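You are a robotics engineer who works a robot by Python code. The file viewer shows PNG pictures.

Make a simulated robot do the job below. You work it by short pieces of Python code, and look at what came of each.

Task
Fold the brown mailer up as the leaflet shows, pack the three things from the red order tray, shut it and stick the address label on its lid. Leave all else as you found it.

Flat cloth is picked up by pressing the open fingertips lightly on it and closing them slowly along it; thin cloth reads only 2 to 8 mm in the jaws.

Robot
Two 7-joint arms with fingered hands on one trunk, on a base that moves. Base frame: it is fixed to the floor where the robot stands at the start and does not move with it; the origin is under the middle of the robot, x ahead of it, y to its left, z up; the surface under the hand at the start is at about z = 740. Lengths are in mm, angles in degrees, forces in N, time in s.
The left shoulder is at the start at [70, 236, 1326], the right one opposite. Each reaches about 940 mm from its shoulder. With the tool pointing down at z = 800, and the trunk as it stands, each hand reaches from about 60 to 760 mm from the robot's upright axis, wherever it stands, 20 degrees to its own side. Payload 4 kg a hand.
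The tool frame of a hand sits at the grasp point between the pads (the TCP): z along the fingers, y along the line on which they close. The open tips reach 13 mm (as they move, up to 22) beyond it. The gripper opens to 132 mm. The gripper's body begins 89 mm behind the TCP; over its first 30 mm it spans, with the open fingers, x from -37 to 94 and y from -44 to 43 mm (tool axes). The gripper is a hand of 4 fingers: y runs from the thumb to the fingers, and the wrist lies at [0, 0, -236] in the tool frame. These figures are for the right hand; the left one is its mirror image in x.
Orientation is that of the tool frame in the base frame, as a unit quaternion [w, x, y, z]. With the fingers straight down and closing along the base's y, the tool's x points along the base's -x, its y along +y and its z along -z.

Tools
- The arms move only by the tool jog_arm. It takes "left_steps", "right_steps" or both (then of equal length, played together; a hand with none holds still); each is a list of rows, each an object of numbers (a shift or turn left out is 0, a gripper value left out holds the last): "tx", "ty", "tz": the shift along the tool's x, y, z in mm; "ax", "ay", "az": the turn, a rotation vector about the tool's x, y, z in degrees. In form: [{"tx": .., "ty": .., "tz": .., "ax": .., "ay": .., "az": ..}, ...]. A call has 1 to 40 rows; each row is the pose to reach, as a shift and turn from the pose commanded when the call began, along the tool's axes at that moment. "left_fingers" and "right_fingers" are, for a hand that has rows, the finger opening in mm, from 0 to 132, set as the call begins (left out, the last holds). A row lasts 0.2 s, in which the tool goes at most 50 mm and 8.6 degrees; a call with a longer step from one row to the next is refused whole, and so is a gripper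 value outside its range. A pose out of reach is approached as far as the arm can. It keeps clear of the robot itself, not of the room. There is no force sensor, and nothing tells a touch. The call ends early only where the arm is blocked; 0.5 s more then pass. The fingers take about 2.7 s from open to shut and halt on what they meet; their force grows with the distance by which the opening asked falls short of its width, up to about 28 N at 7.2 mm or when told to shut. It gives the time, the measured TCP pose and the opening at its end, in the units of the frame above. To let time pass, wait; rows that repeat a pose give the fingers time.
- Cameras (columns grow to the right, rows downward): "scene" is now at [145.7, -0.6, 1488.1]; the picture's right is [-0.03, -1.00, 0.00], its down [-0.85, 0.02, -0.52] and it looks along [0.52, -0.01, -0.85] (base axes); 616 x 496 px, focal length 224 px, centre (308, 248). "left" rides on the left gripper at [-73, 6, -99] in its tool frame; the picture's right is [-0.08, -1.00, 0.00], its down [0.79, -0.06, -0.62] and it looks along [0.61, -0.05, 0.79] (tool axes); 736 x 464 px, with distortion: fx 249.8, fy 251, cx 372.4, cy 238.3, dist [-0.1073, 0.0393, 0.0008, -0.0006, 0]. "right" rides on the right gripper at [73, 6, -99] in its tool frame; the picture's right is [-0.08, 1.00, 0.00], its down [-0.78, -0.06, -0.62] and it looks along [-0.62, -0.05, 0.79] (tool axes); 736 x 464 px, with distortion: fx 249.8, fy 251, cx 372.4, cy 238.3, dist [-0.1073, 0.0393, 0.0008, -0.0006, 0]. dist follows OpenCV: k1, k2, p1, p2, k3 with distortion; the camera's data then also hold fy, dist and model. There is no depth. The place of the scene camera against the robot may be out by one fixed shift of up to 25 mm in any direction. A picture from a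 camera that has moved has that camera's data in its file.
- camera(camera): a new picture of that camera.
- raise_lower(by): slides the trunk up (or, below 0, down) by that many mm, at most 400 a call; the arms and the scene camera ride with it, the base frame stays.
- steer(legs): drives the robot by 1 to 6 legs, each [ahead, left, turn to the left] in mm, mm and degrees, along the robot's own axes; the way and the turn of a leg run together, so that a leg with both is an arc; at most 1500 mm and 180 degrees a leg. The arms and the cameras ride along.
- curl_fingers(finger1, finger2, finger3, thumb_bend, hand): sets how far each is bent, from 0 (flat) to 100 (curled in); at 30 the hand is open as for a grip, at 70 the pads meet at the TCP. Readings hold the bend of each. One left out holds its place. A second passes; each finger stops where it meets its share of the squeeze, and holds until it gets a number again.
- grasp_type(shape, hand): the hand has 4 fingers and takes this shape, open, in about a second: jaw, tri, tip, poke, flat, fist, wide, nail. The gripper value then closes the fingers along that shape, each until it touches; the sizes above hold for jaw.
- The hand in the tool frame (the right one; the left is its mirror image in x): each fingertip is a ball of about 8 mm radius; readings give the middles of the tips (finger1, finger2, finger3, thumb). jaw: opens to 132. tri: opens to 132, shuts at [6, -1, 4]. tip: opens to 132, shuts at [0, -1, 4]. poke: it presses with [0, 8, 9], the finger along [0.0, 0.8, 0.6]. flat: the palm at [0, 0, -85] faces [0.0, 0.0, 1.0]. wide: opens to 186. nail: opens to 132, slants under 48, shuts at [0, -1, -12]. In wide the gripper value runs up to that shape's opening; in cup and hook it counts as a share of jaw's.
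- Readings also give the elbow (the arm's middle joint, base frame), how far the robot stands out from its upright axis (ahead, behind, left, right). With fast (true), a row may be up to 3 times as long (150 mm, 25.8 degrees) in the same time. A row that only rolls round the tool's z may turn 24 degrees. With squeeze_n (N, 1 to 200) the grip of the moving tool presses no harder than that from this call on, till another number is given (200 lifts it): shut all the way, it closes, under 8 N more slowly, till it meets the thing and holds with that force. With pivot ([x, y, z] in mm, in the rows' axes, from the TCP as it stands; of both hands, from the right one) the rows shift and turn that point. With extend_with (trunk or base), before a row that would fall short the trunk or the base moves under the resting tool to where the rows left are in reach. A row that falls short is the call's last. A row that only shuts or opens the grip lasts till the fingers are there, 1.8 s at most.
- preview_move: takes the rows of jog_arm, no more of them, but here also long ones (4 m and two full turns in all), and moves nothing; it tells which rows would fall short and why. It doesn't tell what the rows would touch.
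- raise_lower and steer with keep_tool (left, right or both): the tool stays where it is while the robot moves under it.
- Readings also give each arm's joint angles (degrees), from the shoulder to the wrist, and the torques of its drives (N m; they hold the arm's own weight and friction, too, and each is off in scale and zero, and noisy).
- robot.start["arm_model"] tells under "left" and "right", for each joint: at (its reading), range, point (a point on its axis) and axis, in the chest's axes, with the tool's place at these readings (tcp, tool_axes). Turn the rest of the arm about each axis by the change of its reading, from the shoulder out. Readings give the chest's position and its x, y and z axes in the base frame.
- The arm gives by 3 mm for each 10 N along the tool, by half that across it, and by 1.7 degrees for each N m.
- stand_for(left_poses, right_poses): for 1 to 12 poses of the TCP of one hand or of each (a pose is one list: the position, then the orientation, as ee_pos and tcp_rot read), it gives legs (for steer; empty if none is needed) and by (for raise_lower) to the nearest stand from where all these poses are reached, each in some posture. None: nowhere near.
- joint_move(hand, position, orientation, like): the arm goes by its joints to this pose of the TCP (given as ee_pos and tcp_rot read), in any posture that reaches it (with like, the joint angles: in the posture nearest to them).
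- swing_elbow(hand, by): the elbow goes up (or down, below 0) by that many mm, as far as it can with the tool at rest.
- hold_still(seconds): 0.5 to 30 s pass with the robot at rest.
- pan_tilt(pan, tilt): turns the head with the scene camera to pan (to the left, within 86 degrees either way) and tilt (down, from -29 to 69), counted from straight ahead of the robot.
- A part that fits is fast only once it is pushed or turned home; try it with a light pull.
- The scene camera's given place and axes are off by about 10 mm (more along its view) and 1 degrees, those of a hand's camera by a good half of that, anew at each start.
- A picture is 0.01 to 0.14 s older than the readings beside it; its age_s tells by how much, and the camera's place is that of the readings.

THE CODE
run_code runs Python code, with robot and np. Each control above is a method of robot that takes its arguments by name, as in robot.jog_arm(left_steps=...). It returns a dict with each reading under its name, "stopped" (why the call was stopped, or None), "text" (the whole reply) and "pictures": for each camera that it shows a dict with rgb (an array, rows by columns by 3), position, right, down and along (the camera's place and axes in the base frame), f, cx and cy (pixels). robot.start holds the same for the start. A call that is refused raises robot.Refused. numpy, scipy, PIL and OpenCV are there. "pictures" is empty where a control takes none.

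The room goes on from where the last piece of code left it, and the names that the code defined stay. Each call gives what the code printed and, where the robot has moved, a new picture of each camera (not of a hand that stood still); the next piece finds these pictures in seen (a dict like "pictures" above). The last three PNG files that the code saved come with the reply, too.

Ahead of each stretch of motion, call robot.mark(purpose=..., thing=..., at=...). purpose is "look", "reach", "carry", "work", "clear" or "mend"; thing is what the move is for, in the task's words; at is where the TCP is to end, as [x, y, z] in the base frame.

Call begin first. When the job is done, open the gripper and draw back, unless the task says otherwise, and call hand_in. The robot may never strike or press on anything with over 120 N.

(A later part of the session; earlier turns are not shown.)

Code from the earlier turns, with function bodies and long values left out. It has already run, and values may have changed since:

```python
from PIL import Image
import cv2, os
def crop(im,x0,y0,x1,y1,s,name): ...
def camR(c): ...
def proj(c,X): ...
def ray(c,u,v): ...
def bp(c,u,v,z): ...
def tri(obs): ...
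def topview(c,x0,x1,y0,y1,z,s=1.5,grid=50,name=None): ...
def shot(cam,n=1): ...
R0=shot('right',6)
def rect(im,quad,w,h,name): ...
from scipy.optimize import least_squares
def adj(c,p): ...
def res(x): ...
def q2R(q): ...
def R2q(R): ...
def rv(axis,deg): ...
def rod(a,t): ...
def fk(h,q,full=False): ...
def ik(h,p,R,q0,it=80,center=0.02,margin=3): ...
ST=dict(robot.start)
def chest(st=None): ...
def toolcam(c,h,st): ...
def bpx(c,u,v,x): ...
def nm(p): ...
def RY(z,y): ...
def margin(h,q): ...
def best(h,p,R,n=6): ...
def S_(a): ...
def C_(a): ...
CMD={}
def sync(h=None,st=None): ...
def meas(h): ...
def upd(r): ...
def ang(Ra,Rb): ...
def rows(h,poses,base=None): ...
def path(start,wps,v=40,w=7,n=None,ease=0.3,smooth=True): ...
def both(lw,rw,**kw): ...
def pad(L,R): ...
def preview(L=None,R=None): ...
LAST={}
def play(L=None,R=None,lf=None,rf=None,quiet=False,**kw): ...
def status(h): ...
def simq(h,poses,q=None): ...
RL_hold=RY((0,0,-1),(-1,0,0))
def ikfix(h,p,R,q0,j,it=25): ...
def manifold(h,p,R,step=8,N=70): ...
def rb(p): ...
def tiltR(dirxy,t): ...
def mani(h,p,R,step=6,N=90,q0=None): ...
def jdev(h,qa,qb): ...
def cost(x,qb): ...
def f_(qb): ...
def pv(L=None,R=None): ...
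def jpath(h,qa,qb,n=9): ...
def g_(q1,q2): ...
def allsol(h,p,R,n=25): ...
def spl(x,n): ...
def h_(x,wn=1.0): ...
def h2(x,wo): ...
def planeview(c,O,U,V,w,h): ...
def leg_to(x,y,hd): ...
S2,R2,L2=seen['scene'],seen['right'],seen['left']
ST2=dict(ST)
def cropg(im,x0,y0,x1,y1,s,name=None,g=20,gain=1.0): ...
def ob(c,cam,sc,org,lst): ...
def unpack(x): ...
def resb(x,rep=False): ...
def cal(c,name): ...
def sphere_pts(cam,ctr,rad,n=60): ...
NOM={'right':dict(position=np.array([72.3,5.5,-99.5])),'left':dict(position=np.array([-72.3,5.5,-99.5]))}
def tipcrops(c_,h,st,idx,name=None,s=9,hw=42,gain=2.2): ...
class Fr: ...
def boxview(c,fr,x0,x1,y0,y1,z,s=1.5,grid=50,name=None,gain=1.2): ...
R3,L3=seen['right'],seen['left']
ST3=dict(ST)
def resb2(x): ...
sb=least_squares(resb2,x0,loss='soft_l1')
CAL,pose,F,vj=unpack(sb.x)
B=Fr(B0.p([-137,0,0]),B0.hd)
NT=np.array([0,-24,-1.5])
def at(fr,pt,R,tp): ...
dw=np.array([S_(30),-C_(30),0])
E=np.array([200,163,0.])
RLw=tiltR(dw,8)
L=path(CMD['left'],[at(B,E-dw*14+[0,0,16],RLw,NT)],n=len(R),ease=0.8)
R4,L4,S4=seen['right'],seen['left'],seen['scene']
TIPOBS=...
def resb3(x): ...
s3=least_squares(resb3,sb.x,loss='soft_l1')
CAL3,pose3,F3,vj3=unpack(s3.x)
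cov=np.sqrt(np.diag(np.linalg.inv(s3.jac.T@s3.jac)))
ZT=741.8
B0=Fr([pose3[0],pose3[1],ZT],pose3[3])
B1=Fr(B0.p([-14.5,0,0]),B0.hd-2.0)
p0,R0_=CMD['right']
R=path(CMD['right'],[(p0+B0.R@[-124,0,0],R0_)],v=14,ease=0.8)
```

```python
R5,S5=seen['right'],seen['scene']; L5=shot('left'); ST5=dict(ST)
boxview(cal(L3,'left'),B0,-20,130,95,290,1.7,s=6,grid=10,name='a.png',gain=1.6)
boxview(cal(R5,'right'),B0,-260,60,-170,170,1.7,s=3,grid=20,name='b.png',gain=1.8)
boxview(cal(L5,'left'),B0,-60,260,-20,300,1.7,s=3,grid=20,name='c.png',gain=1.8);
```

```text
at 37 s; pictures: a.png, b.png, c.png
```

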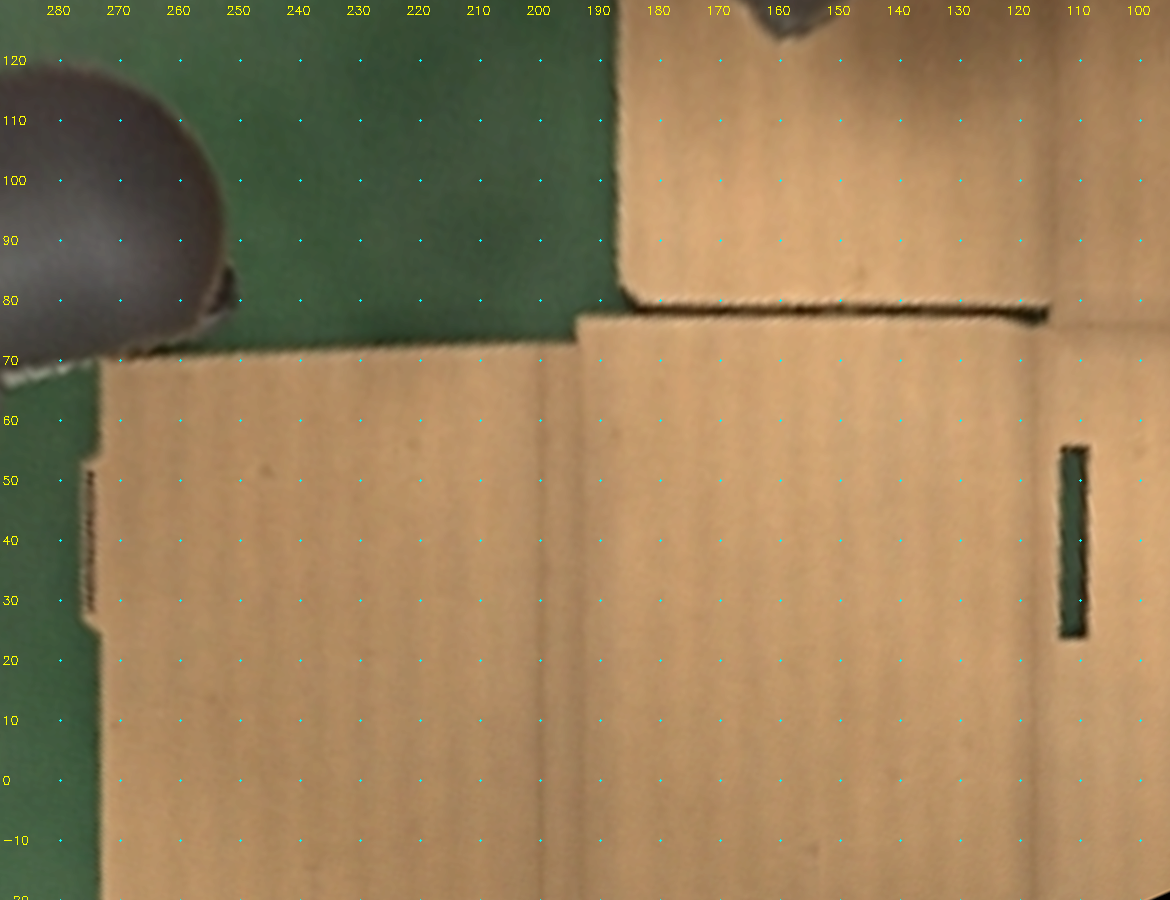

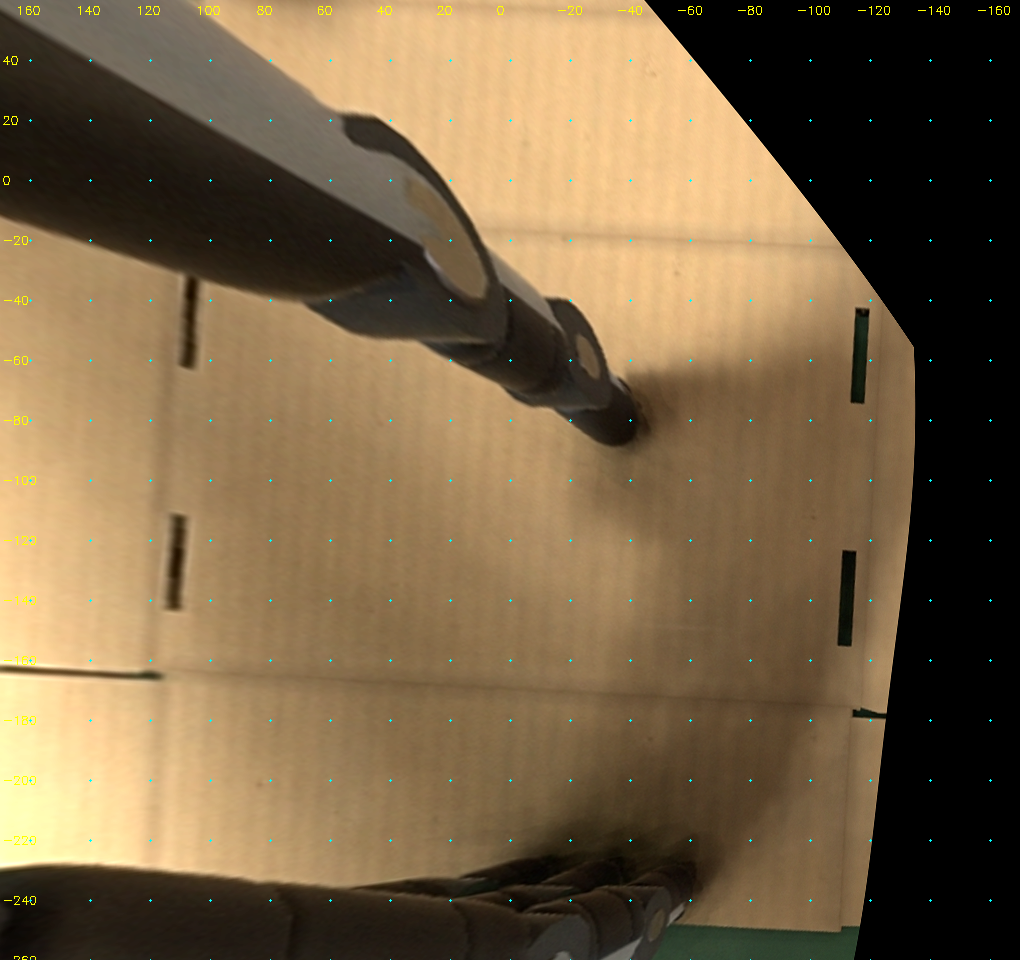

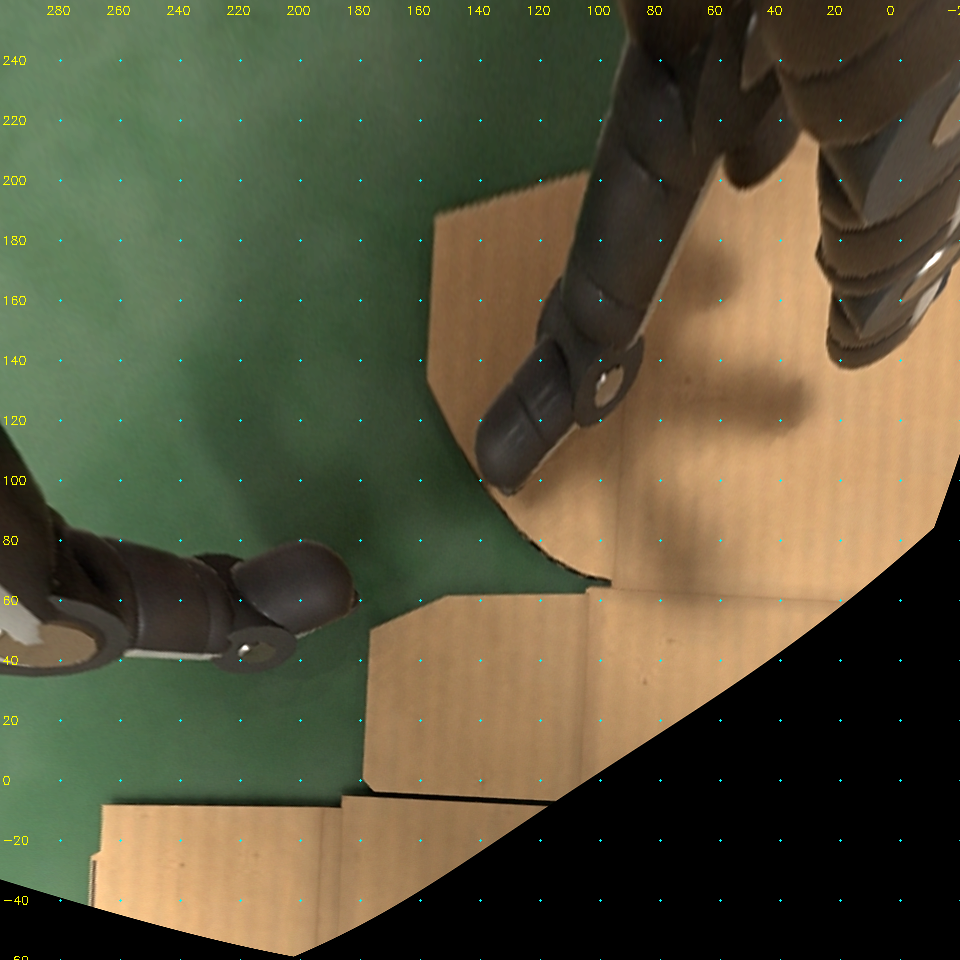

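```python
def fit2(mod,obs):
    mod=np.array(mod,float);obs=np.array(obs,float); a=mod-mod.mean(0); b=obs-obs.mean(0)
    th=np.arctan2((a[:,0]*b[:,1]-a[:,1]*b[:,0]).sum(),(a*b).sum()); Rm=rv((0,0,1),np.degrees(th))[:2,:2]
    t=obs.mean(0)-Rm@mod.mean(0); return t,np.degrees(th),obs-(mod@Rm.T+t)
mod=[(56.6,-112.1),(24.7,-112.1),(-24.7,-112.1),(-56.6,-112.1),(24.7,112.1),(-24.7,112.1),(-56.6,112.1),(78.1,194.6),(70.9,273.7),(134.4,187.9),(217.9,173.6),(272.8,173.4),(153.7,108.2)]
obs=[(-42.7,-117.3),(-74.3,-116),(-123.7,-113),(-155.3,-111.3),(-62.7,107.7),(-111.3,110.3),(-143.3,112.3),(-5.3,186),(-8.3,265.7),(49.7,176.7),(133.3,157.7),(188,155),(65.7,96)]
t,th,e=fit2(mod,obs); print(t,th,e.T)
B=Fr(B0.p([t[0],t[1],0]),B0.hd+th)
# hinged model; flat coordinates, hinge plane at z=HZ
HZ=0.85
def mir(P_,sx,sy): return [(sx*x,sy*y) for x,y in P_]
PAN={'base':(None,None,None,[(-76.5,-118.3),(76.5,-118.3),(76.5,118.3),(-76.5,118.3)])}
for nm_,sx in (('front',-1),('back',1)):
    PAN[nm_]=('base',(sx*76.5,0),(sx,0),mir([(76.5,-115),(152,-115),(152,115),(76.5,115)],sx,1))
    for sd,sy in (('L',1),('R',-1)):
        PAN['ear'+nm_[0].upper()+sd]=(nm_,(0,sy*115),(0,sy),mir([(80,115),(80,184),(84,188),(134.4,188),(147,163),(150,115)],sx,sy))
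PAN['lid']=('back',(152,0),(1,0),[(152,-107),(302,-107),(302,107),(152,107)])
PAN['tuck']=('lid',(302,0),(1,0),[(302,-103),(352,-103),(364,-98),(369,-86),(369,86),(364,98),(352,103),(302,103)])
for sd,sy in (('L',1),('R',-1)):
    PAN['wing'+sd]=('lid',(0,sy*107),(0,sy),mir([(153.7,107),(157,120),(166,135),(188,154),(217.9,173.6),(272.8,173.4),(294,107)],1,sy))
    PAN['side'+sd]=('base',(0,sy*118.3),(0,sy),mir([(-78,118.3),(78,118.3),(78,194.3),(-78,194.3)],1,sy))
    PAN['spine'+sd]=('side'+sd,(0,sy*194.3),(0,sy),mir([(-74,194.3),(74,194.3),(74,200.3),(-74,200.3)],1,sy))
    PAN['inner'+sd]=('spine'+sd,(0,sy*200.3),(0,sy),mir([(-74,200.3),(74,200.3),(71,273.7),(-71,273.7)],1,sy))
def ptf(name,ang_):
    par,h,d,_=PAN[name]
    if par is None: return np.eye(3),np.zeros(3)
    Rp,tp=ptf(par,ang_); Rl=rv(np.cross([d[0],d[1],0],[0,0,1]),ang_.get(name,0)); h=np.array([h[0],h[1],HZ])
    return Rp@Rl,Rp@(h-Rl@h)+tp
def ppt(name,xy,ang_,off=0):
    Rm,t=ptf(name,ang_); xy=np.asarray(xy,float); return np.concatenate([xy,np.full(xy.shape[:-1]+(1,),HZ+off)],-1)@Rm.T+t
def overlay(c,fr,ang_,box=None,s=2,name=None,gain=1.5,only=None,pts=None,draw=True):
    x0,y0,x1,y1=box or (0,0,c['rgb'].shape[1],c['rgb'].shape[0]); im=cropg(c['rgb'],x0,y0,x1,y1,s,gain=gain).copy()
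    for k in (only or PAN) if draw else []:
        V=fr.p(ppt(k,PAN[k][3],ang_))
        for a,b in zip(V,np.roll(V,-1,0)):
            W=a+(b-a)*np.linspace(0,1,max(2,int(np.linalg.norm(b-a)/5)))[:,None]
            d=(W-c['position'])@camR(c).T; W=W[(d[:,2]>10)&(np.hypot(d[:,0],d[:,1])<2.2*d[:,2])]
            for q in (proj(c,W)-[x0,y0])*s: cv2.circle(im,(int(q[0]),int(q[1])),1,(0,255,255),-1)
    for W in (pts if pts is not None else []):
        q=(proj(c,W)-[x0,y0])*s; cv2.circle(im,(int(q[0]),int(q[1])),4,(255,0,0),1)
    if name: Image.fromarray(im).save(name)
    return im
ANG={}
overlay(cal(L5,'left'),B,ANG,name='a.png')
print(B.inv(meas('right')[0]),B.inv(meas('left')[0]),B.inv(np.r_[ST['robot x, y, heading'][:2],0]))
```

```text
[-93.4  -3.2] -3.089798255515715 [[ 0.2  0.5  0.4  0.6 -0.   0.7  0.6 -0.4 -0.5 -1.2 -0.3 -0.4 -0.2]
 [ 0.8  0.4  0.8  0.7  0.3  0.2  0.5 -0.9 -0.6 -0.5 -0.7 -0.3 -0.6]]
[-63.6 -34.5  13.4] [153.6 165.9  19.2] [-438.4  -38.1 -741.8]
at 37 s; pictures: a.png
```

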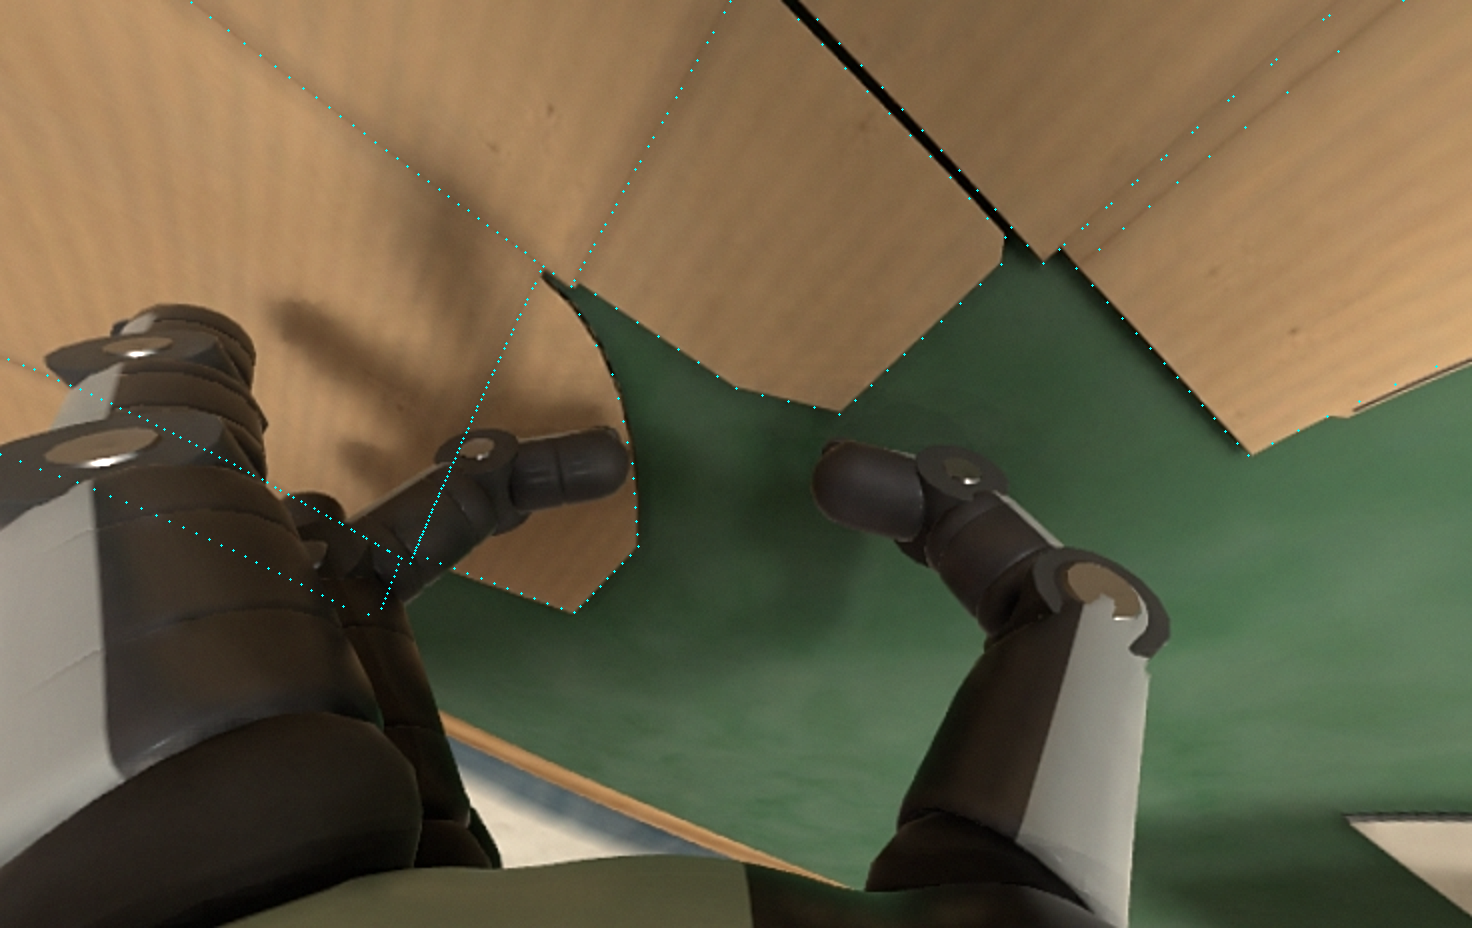

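```python
NT=np.array([0,-24,-1.0]); dw=np.array([S_(33),-C_(33),0]); E=np.array([203,163.8,0.]); RLw=tiltR(dw,6)
L=path(CMD['left'],[at(B,E-dw*14+[0,0,6],RLw,NT),at(B,E-dw*10+[0,0,-2.5],RLw,NT)],v=[12,4],ease=0.3)
L2_=path(L[-1],[at(B,E+dw*4+[0,0,-2.5],RLw,NT)],v=3,ease=0.2)
print(len(L),len(L2_),pv(L+L2_))
robot.mark(purpose='reach',thing='brown mailer',at=L2_[-1][0].round().tolist())
r=play(L+L2_)
def tipw(h,i): p,Rm=meas(h); return p+Rm@np.array(ST[h+'_fingertips'][i])
print(ST['left_fingertips'],ST['left_joint torques'],B.inv(tipw('left',3)))
cL=cal(r['pictures']['left'],'left')
overlay(cL,B,ANG,box=(270,130,530,320),s=6,name='a.png',gain=2.0);
```

```text
9 6 every row is in reach
left pos [ 695.2 -353.3  739.6] err [ 0.5 -1.  -1.2] rot err [-0.1  0.3 -0.3] w 39.7 q [  68.   -5. -131.   14.  -48.   30.   68.]
[[-23.8, 101.0, -12.6], [-0.2, 27.0, -11.0], [23.0, 102.0, -12.6], [-0.4, -30.3, -11.9]] [22.46, -2.79, 2.44, -3.37, 0.31, 0.44, 0.02] [201.8 165.8   6.5]
Traceback (most recent call last):
  File "code37", line 10, in <module>
    cL=cal(r['pictures']['left'],'left')
           ~~~~~~~~~~~~~^^^^^^^^
KeyError: 'left'
at 40 s; pictures: scene, left
```

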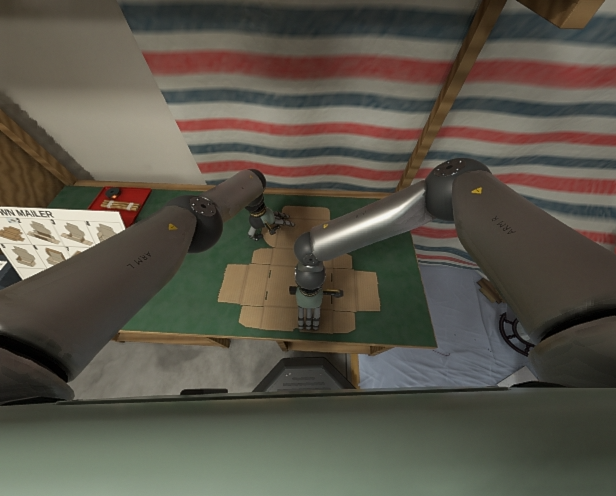

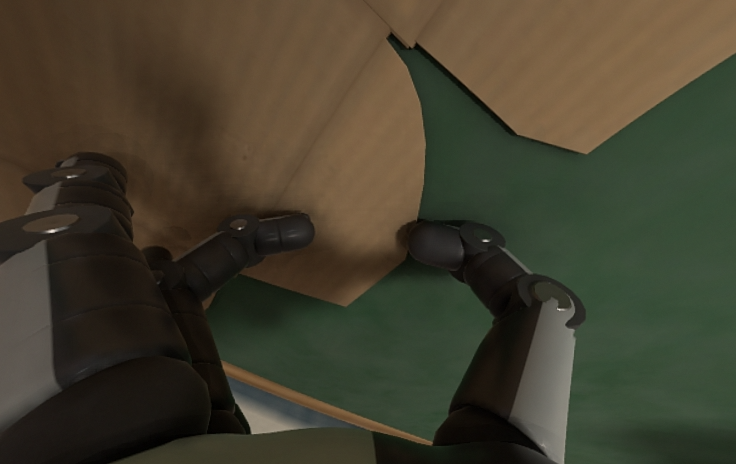

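```python
L6=seen['left']; ST6=dict(ST); cL=cal(L6,'left')
overlay(cL,B,ANG,box=(270,130,530,320),s=6,name='a.png',gain=2.0)
overlay(cL,B,ANG,name='b.png',gain=1.6)
print(toolcam(L6,'left',ST)['position'],LAST['r']['text'])
```

```text
[-73.4   5.8 -99.3] clock: 40.2
left_ee_pos: [695.2, -353.3, 739.6]
left_tcp_rot: [0.052, 0.99, 0.13, 0.004]
left_gripper_width: 39.7
left_shape: nail
left_bend: [1.0, 62.0, 1.0, 43.0]
left_fingertips: [[-23.8, 101.0, -12.6], [-0.2, 27.0, -11.0], [23.0, 102.0, -12.6], [-0.4, -30.3, -11.9]]
left_joint angles: [67.5, -4.9, -130.6, 14.4, -48.4, 30.0, 68.4]
left_joint torques: [22.46, -2.79, 2.44, -3.37, 0.31, 0.44, 0.02]
left_elbow: [425.8, -234.9, 1175.4]
right_ee_pos: [373.2, -433.1, 754.2]
right_tcp_rot: [-0.002, -0.597, 0.802, 0.0]
right_gripper_width: 131.8
right_shape: jaw
right_bend: [30.0, 30.0, 30.0, 29.0]
right_fingertips: [[23.1, 73.8, 4.9], [-0.1, 74.3, 6.6], [-23.4, 73.7, 5.0], [0.6, -76.8, 3.7]]
right_joint angles: [75.9, 8.0, -123.5, 97.0, -56.2, -18.0, 0.7]
right_joint torques: [13.22, -0.66, 7.24, 2.6, -0.15, 0.22, -0.15]
right_elbow: [344.7, -667.2, 1226.8]
left joints allow a turn about the tool's z of: [260.0, -100.0]
trunk travel left (down, up): [-805.0, 135.0]
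robot x, y, heading: [14.9, -321.8, -13.5]
stands out: [748.0, 288.0, 301.0, 327.0]
chest position: [20.6, -321.9, 1326.7]
chest axes: [[0.9716, -0.2364, -0.0036], [0.2364, 0.9717, -0.0003], [0.0035, -0.0006, 1.0]]
head pan, tilt: [-1.5, 58.2]
at 40 s; pictures: a.png, b.png
```

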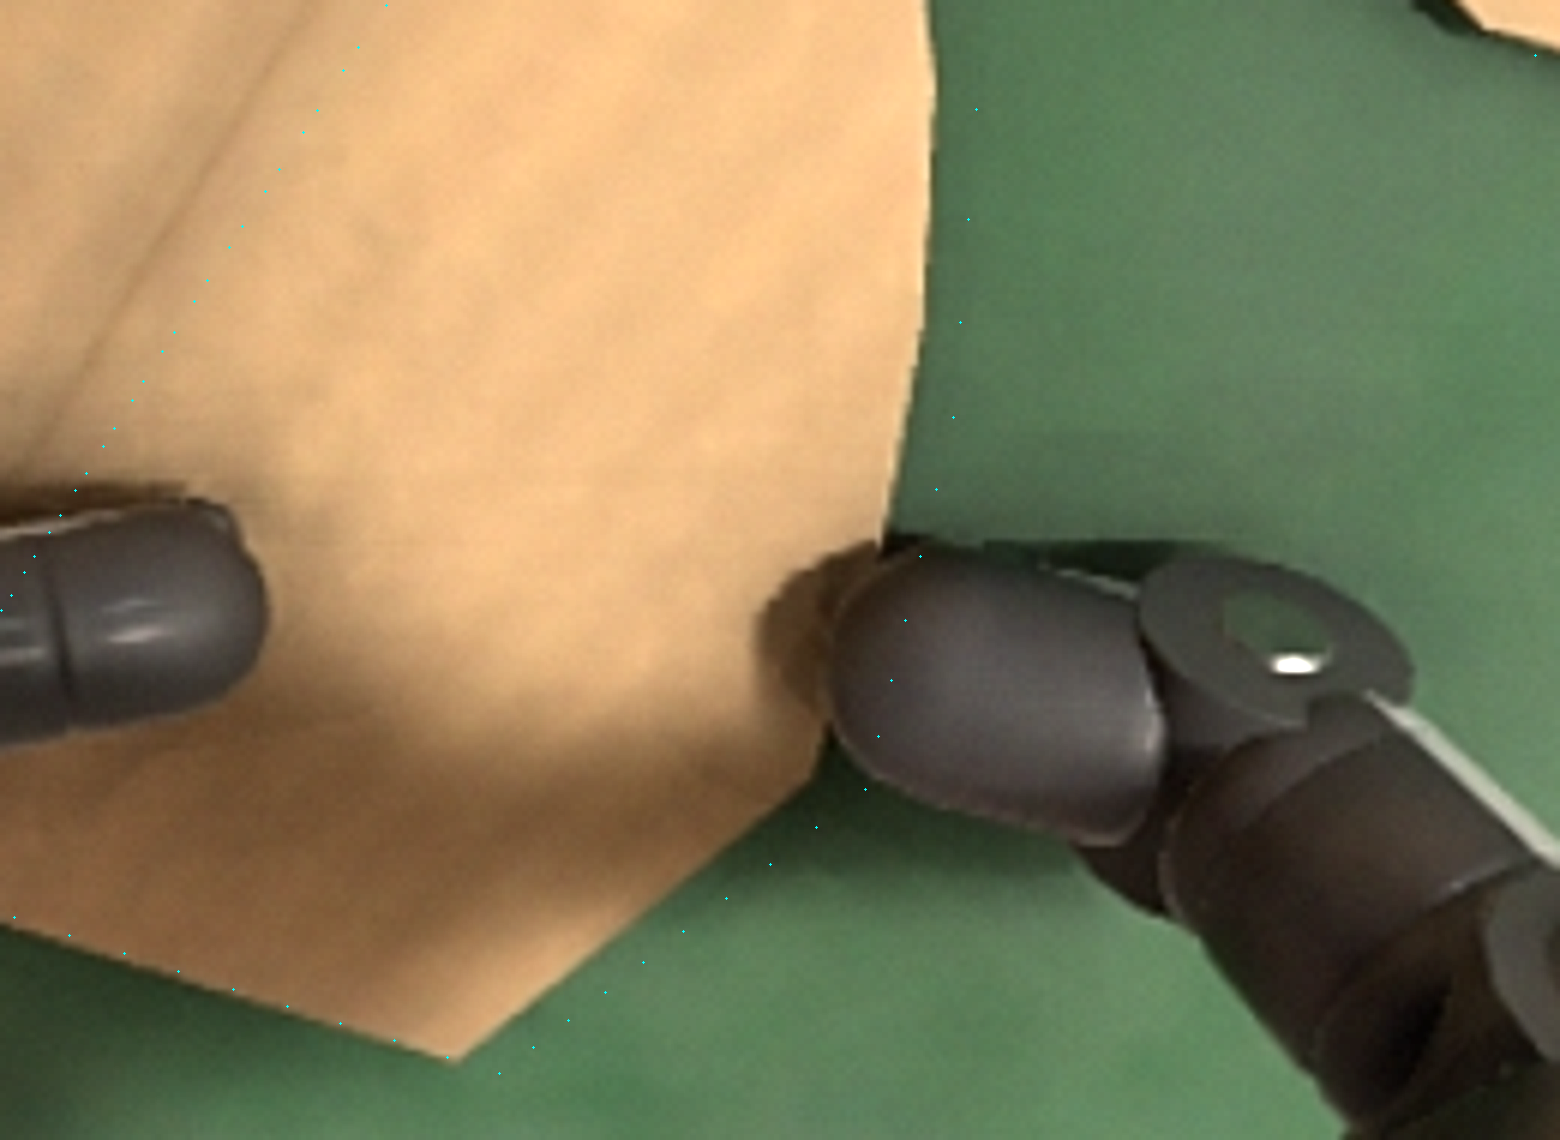

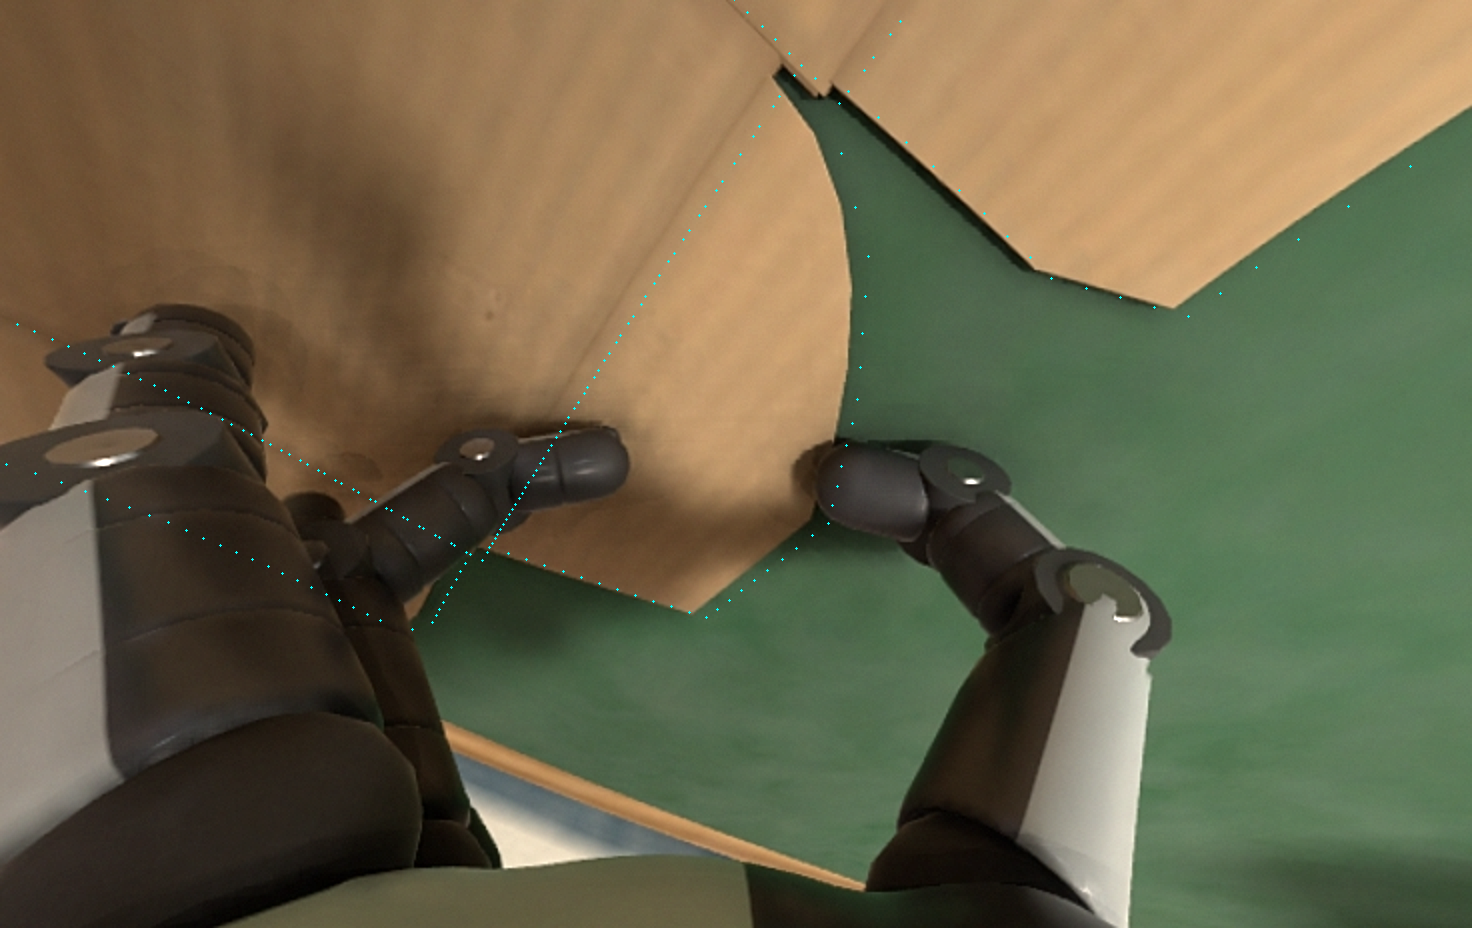

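```python
L6=shot('left',4)
def enh(im,x0,y0,x1,y1,s,g=0.5,top=110):
    c=np.array(Image.fromarray(im[y0:y1,x0:x1]).resize(((x1-x0)*s,(y1-y0)*s),Image.BICUBIC)).astype(float)
    return (np.clip(c/top,0,1)**g*255).astype(np.uint8)
Image.fromarray(np.hstack([enh(L6['rgb'],385,200,455,275,10),enh(L3['rgb'],385,200,455,275,10)])).save('a.png')
R6=shot('right',2)
Image.fromarray(enh(R6['rgb'],0,310,240,464,6,top=150,g=0.7)).save('b.png')
```

```text
at 40 s; pictures: a.png, b.png
```

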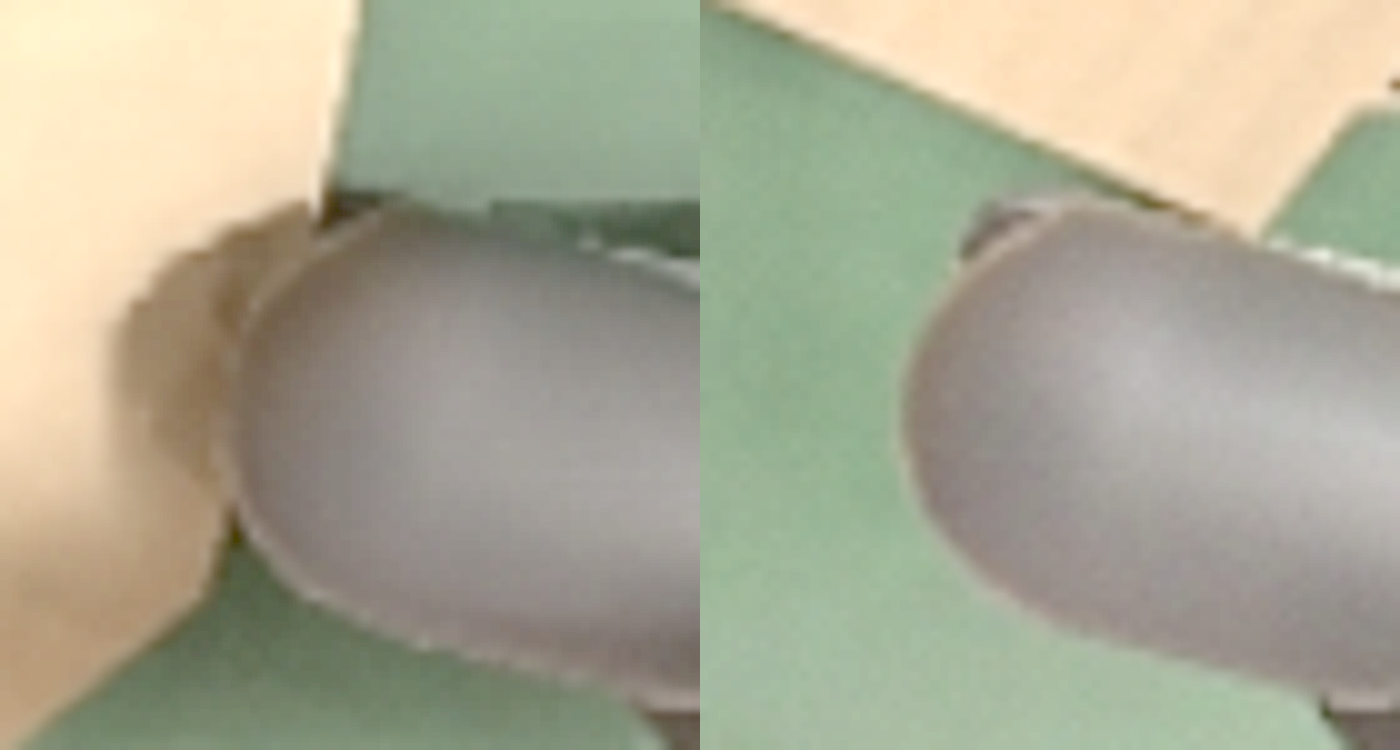

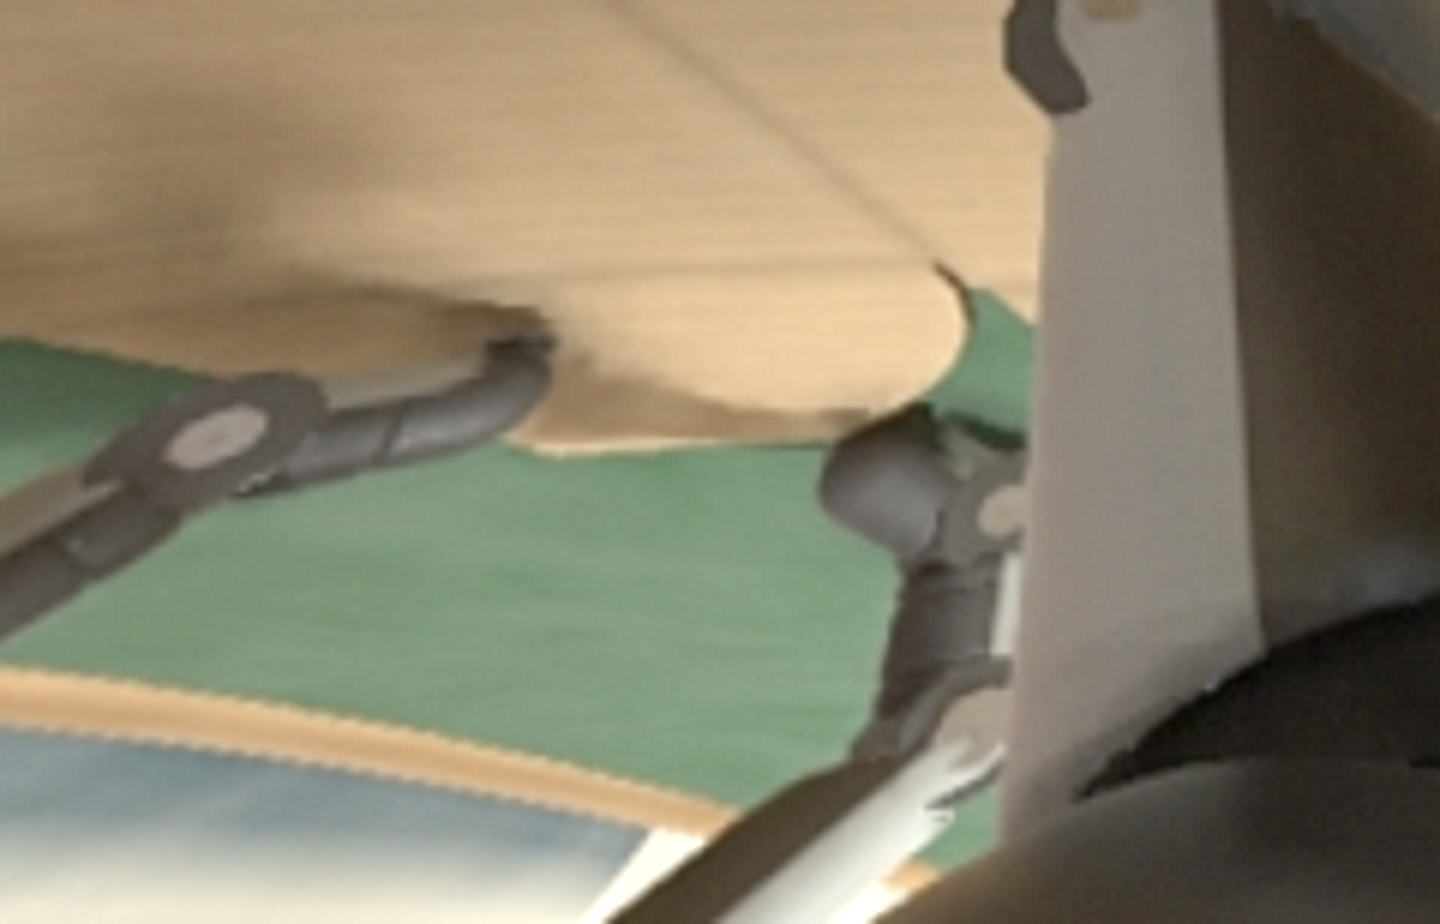

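```python
pc,Rc=B.ipose(CMD['left']); N0=pc+Rc@NT+[0,0,1.0]; print(N0)
def wingpose(th,tilt,rad=54,yaw=33):
    n_=N0+np.array([0,-54+rad*C_(th),rad*S_(th)])
    return at(B,n_,tiltR((S_(yaw),-C_(yaw)),tilt),NT)
L=[wingpose(th,6+th*0.7) for th in (2,5,9,14,19,24,28,30)]
print(pv(L))
robot.mark(purpose='work',thing='brown mailer',at=L[-1][0].round().tolist())
r=play(L); print(ST['left_fingertips'],B.inv(tipw('left',3)))
```

```text
[205.2 160.4  -1.5]
every row is in reach
left pos [ 691.6 -356.7  779.5] err [-0.3  0.4  2.2] rot err [-0.1  0.1 -0.1] w 39.3 q [  67.   26. -100.   57.  -39.    7.   60.]
[[-23.8, 101.0, -12.6], [-0.2, 27.0, -11.0], [23.0, 102.0, -12.6], [-0.4, -30.3, -11.9]] [198.7 162.2  34.5]
at 42 s; pictures: scene, left
```

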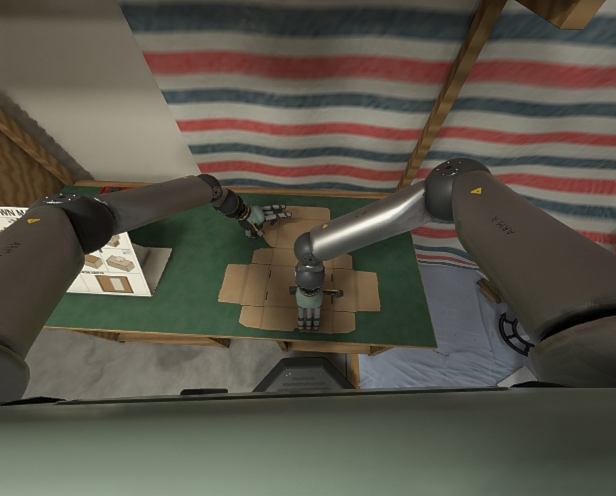

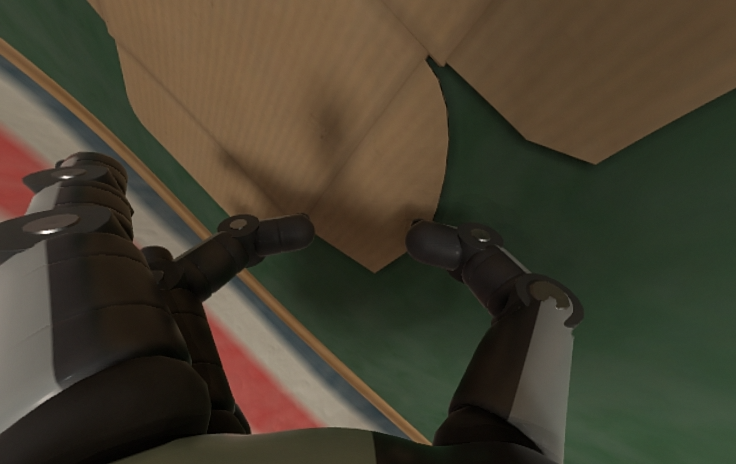

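```python
L7=seen['left']; R7=shot('right'); ST7=dict(ST)
overlay(cal(L7,'left'),B,ANG,box=(90,0,700,330),s=2,name='a.png',gain=1.8)
overlay(cal(R7,'right'),B,ANG,box=(0,290,240,464),s=6,name='b.png',gain=1.8)
cropg(L7['rgb'],330,30,630,300,5,'c.png',gain=2);
```

```text
at 42 s; pictures: a.png, b.png, c.png
```

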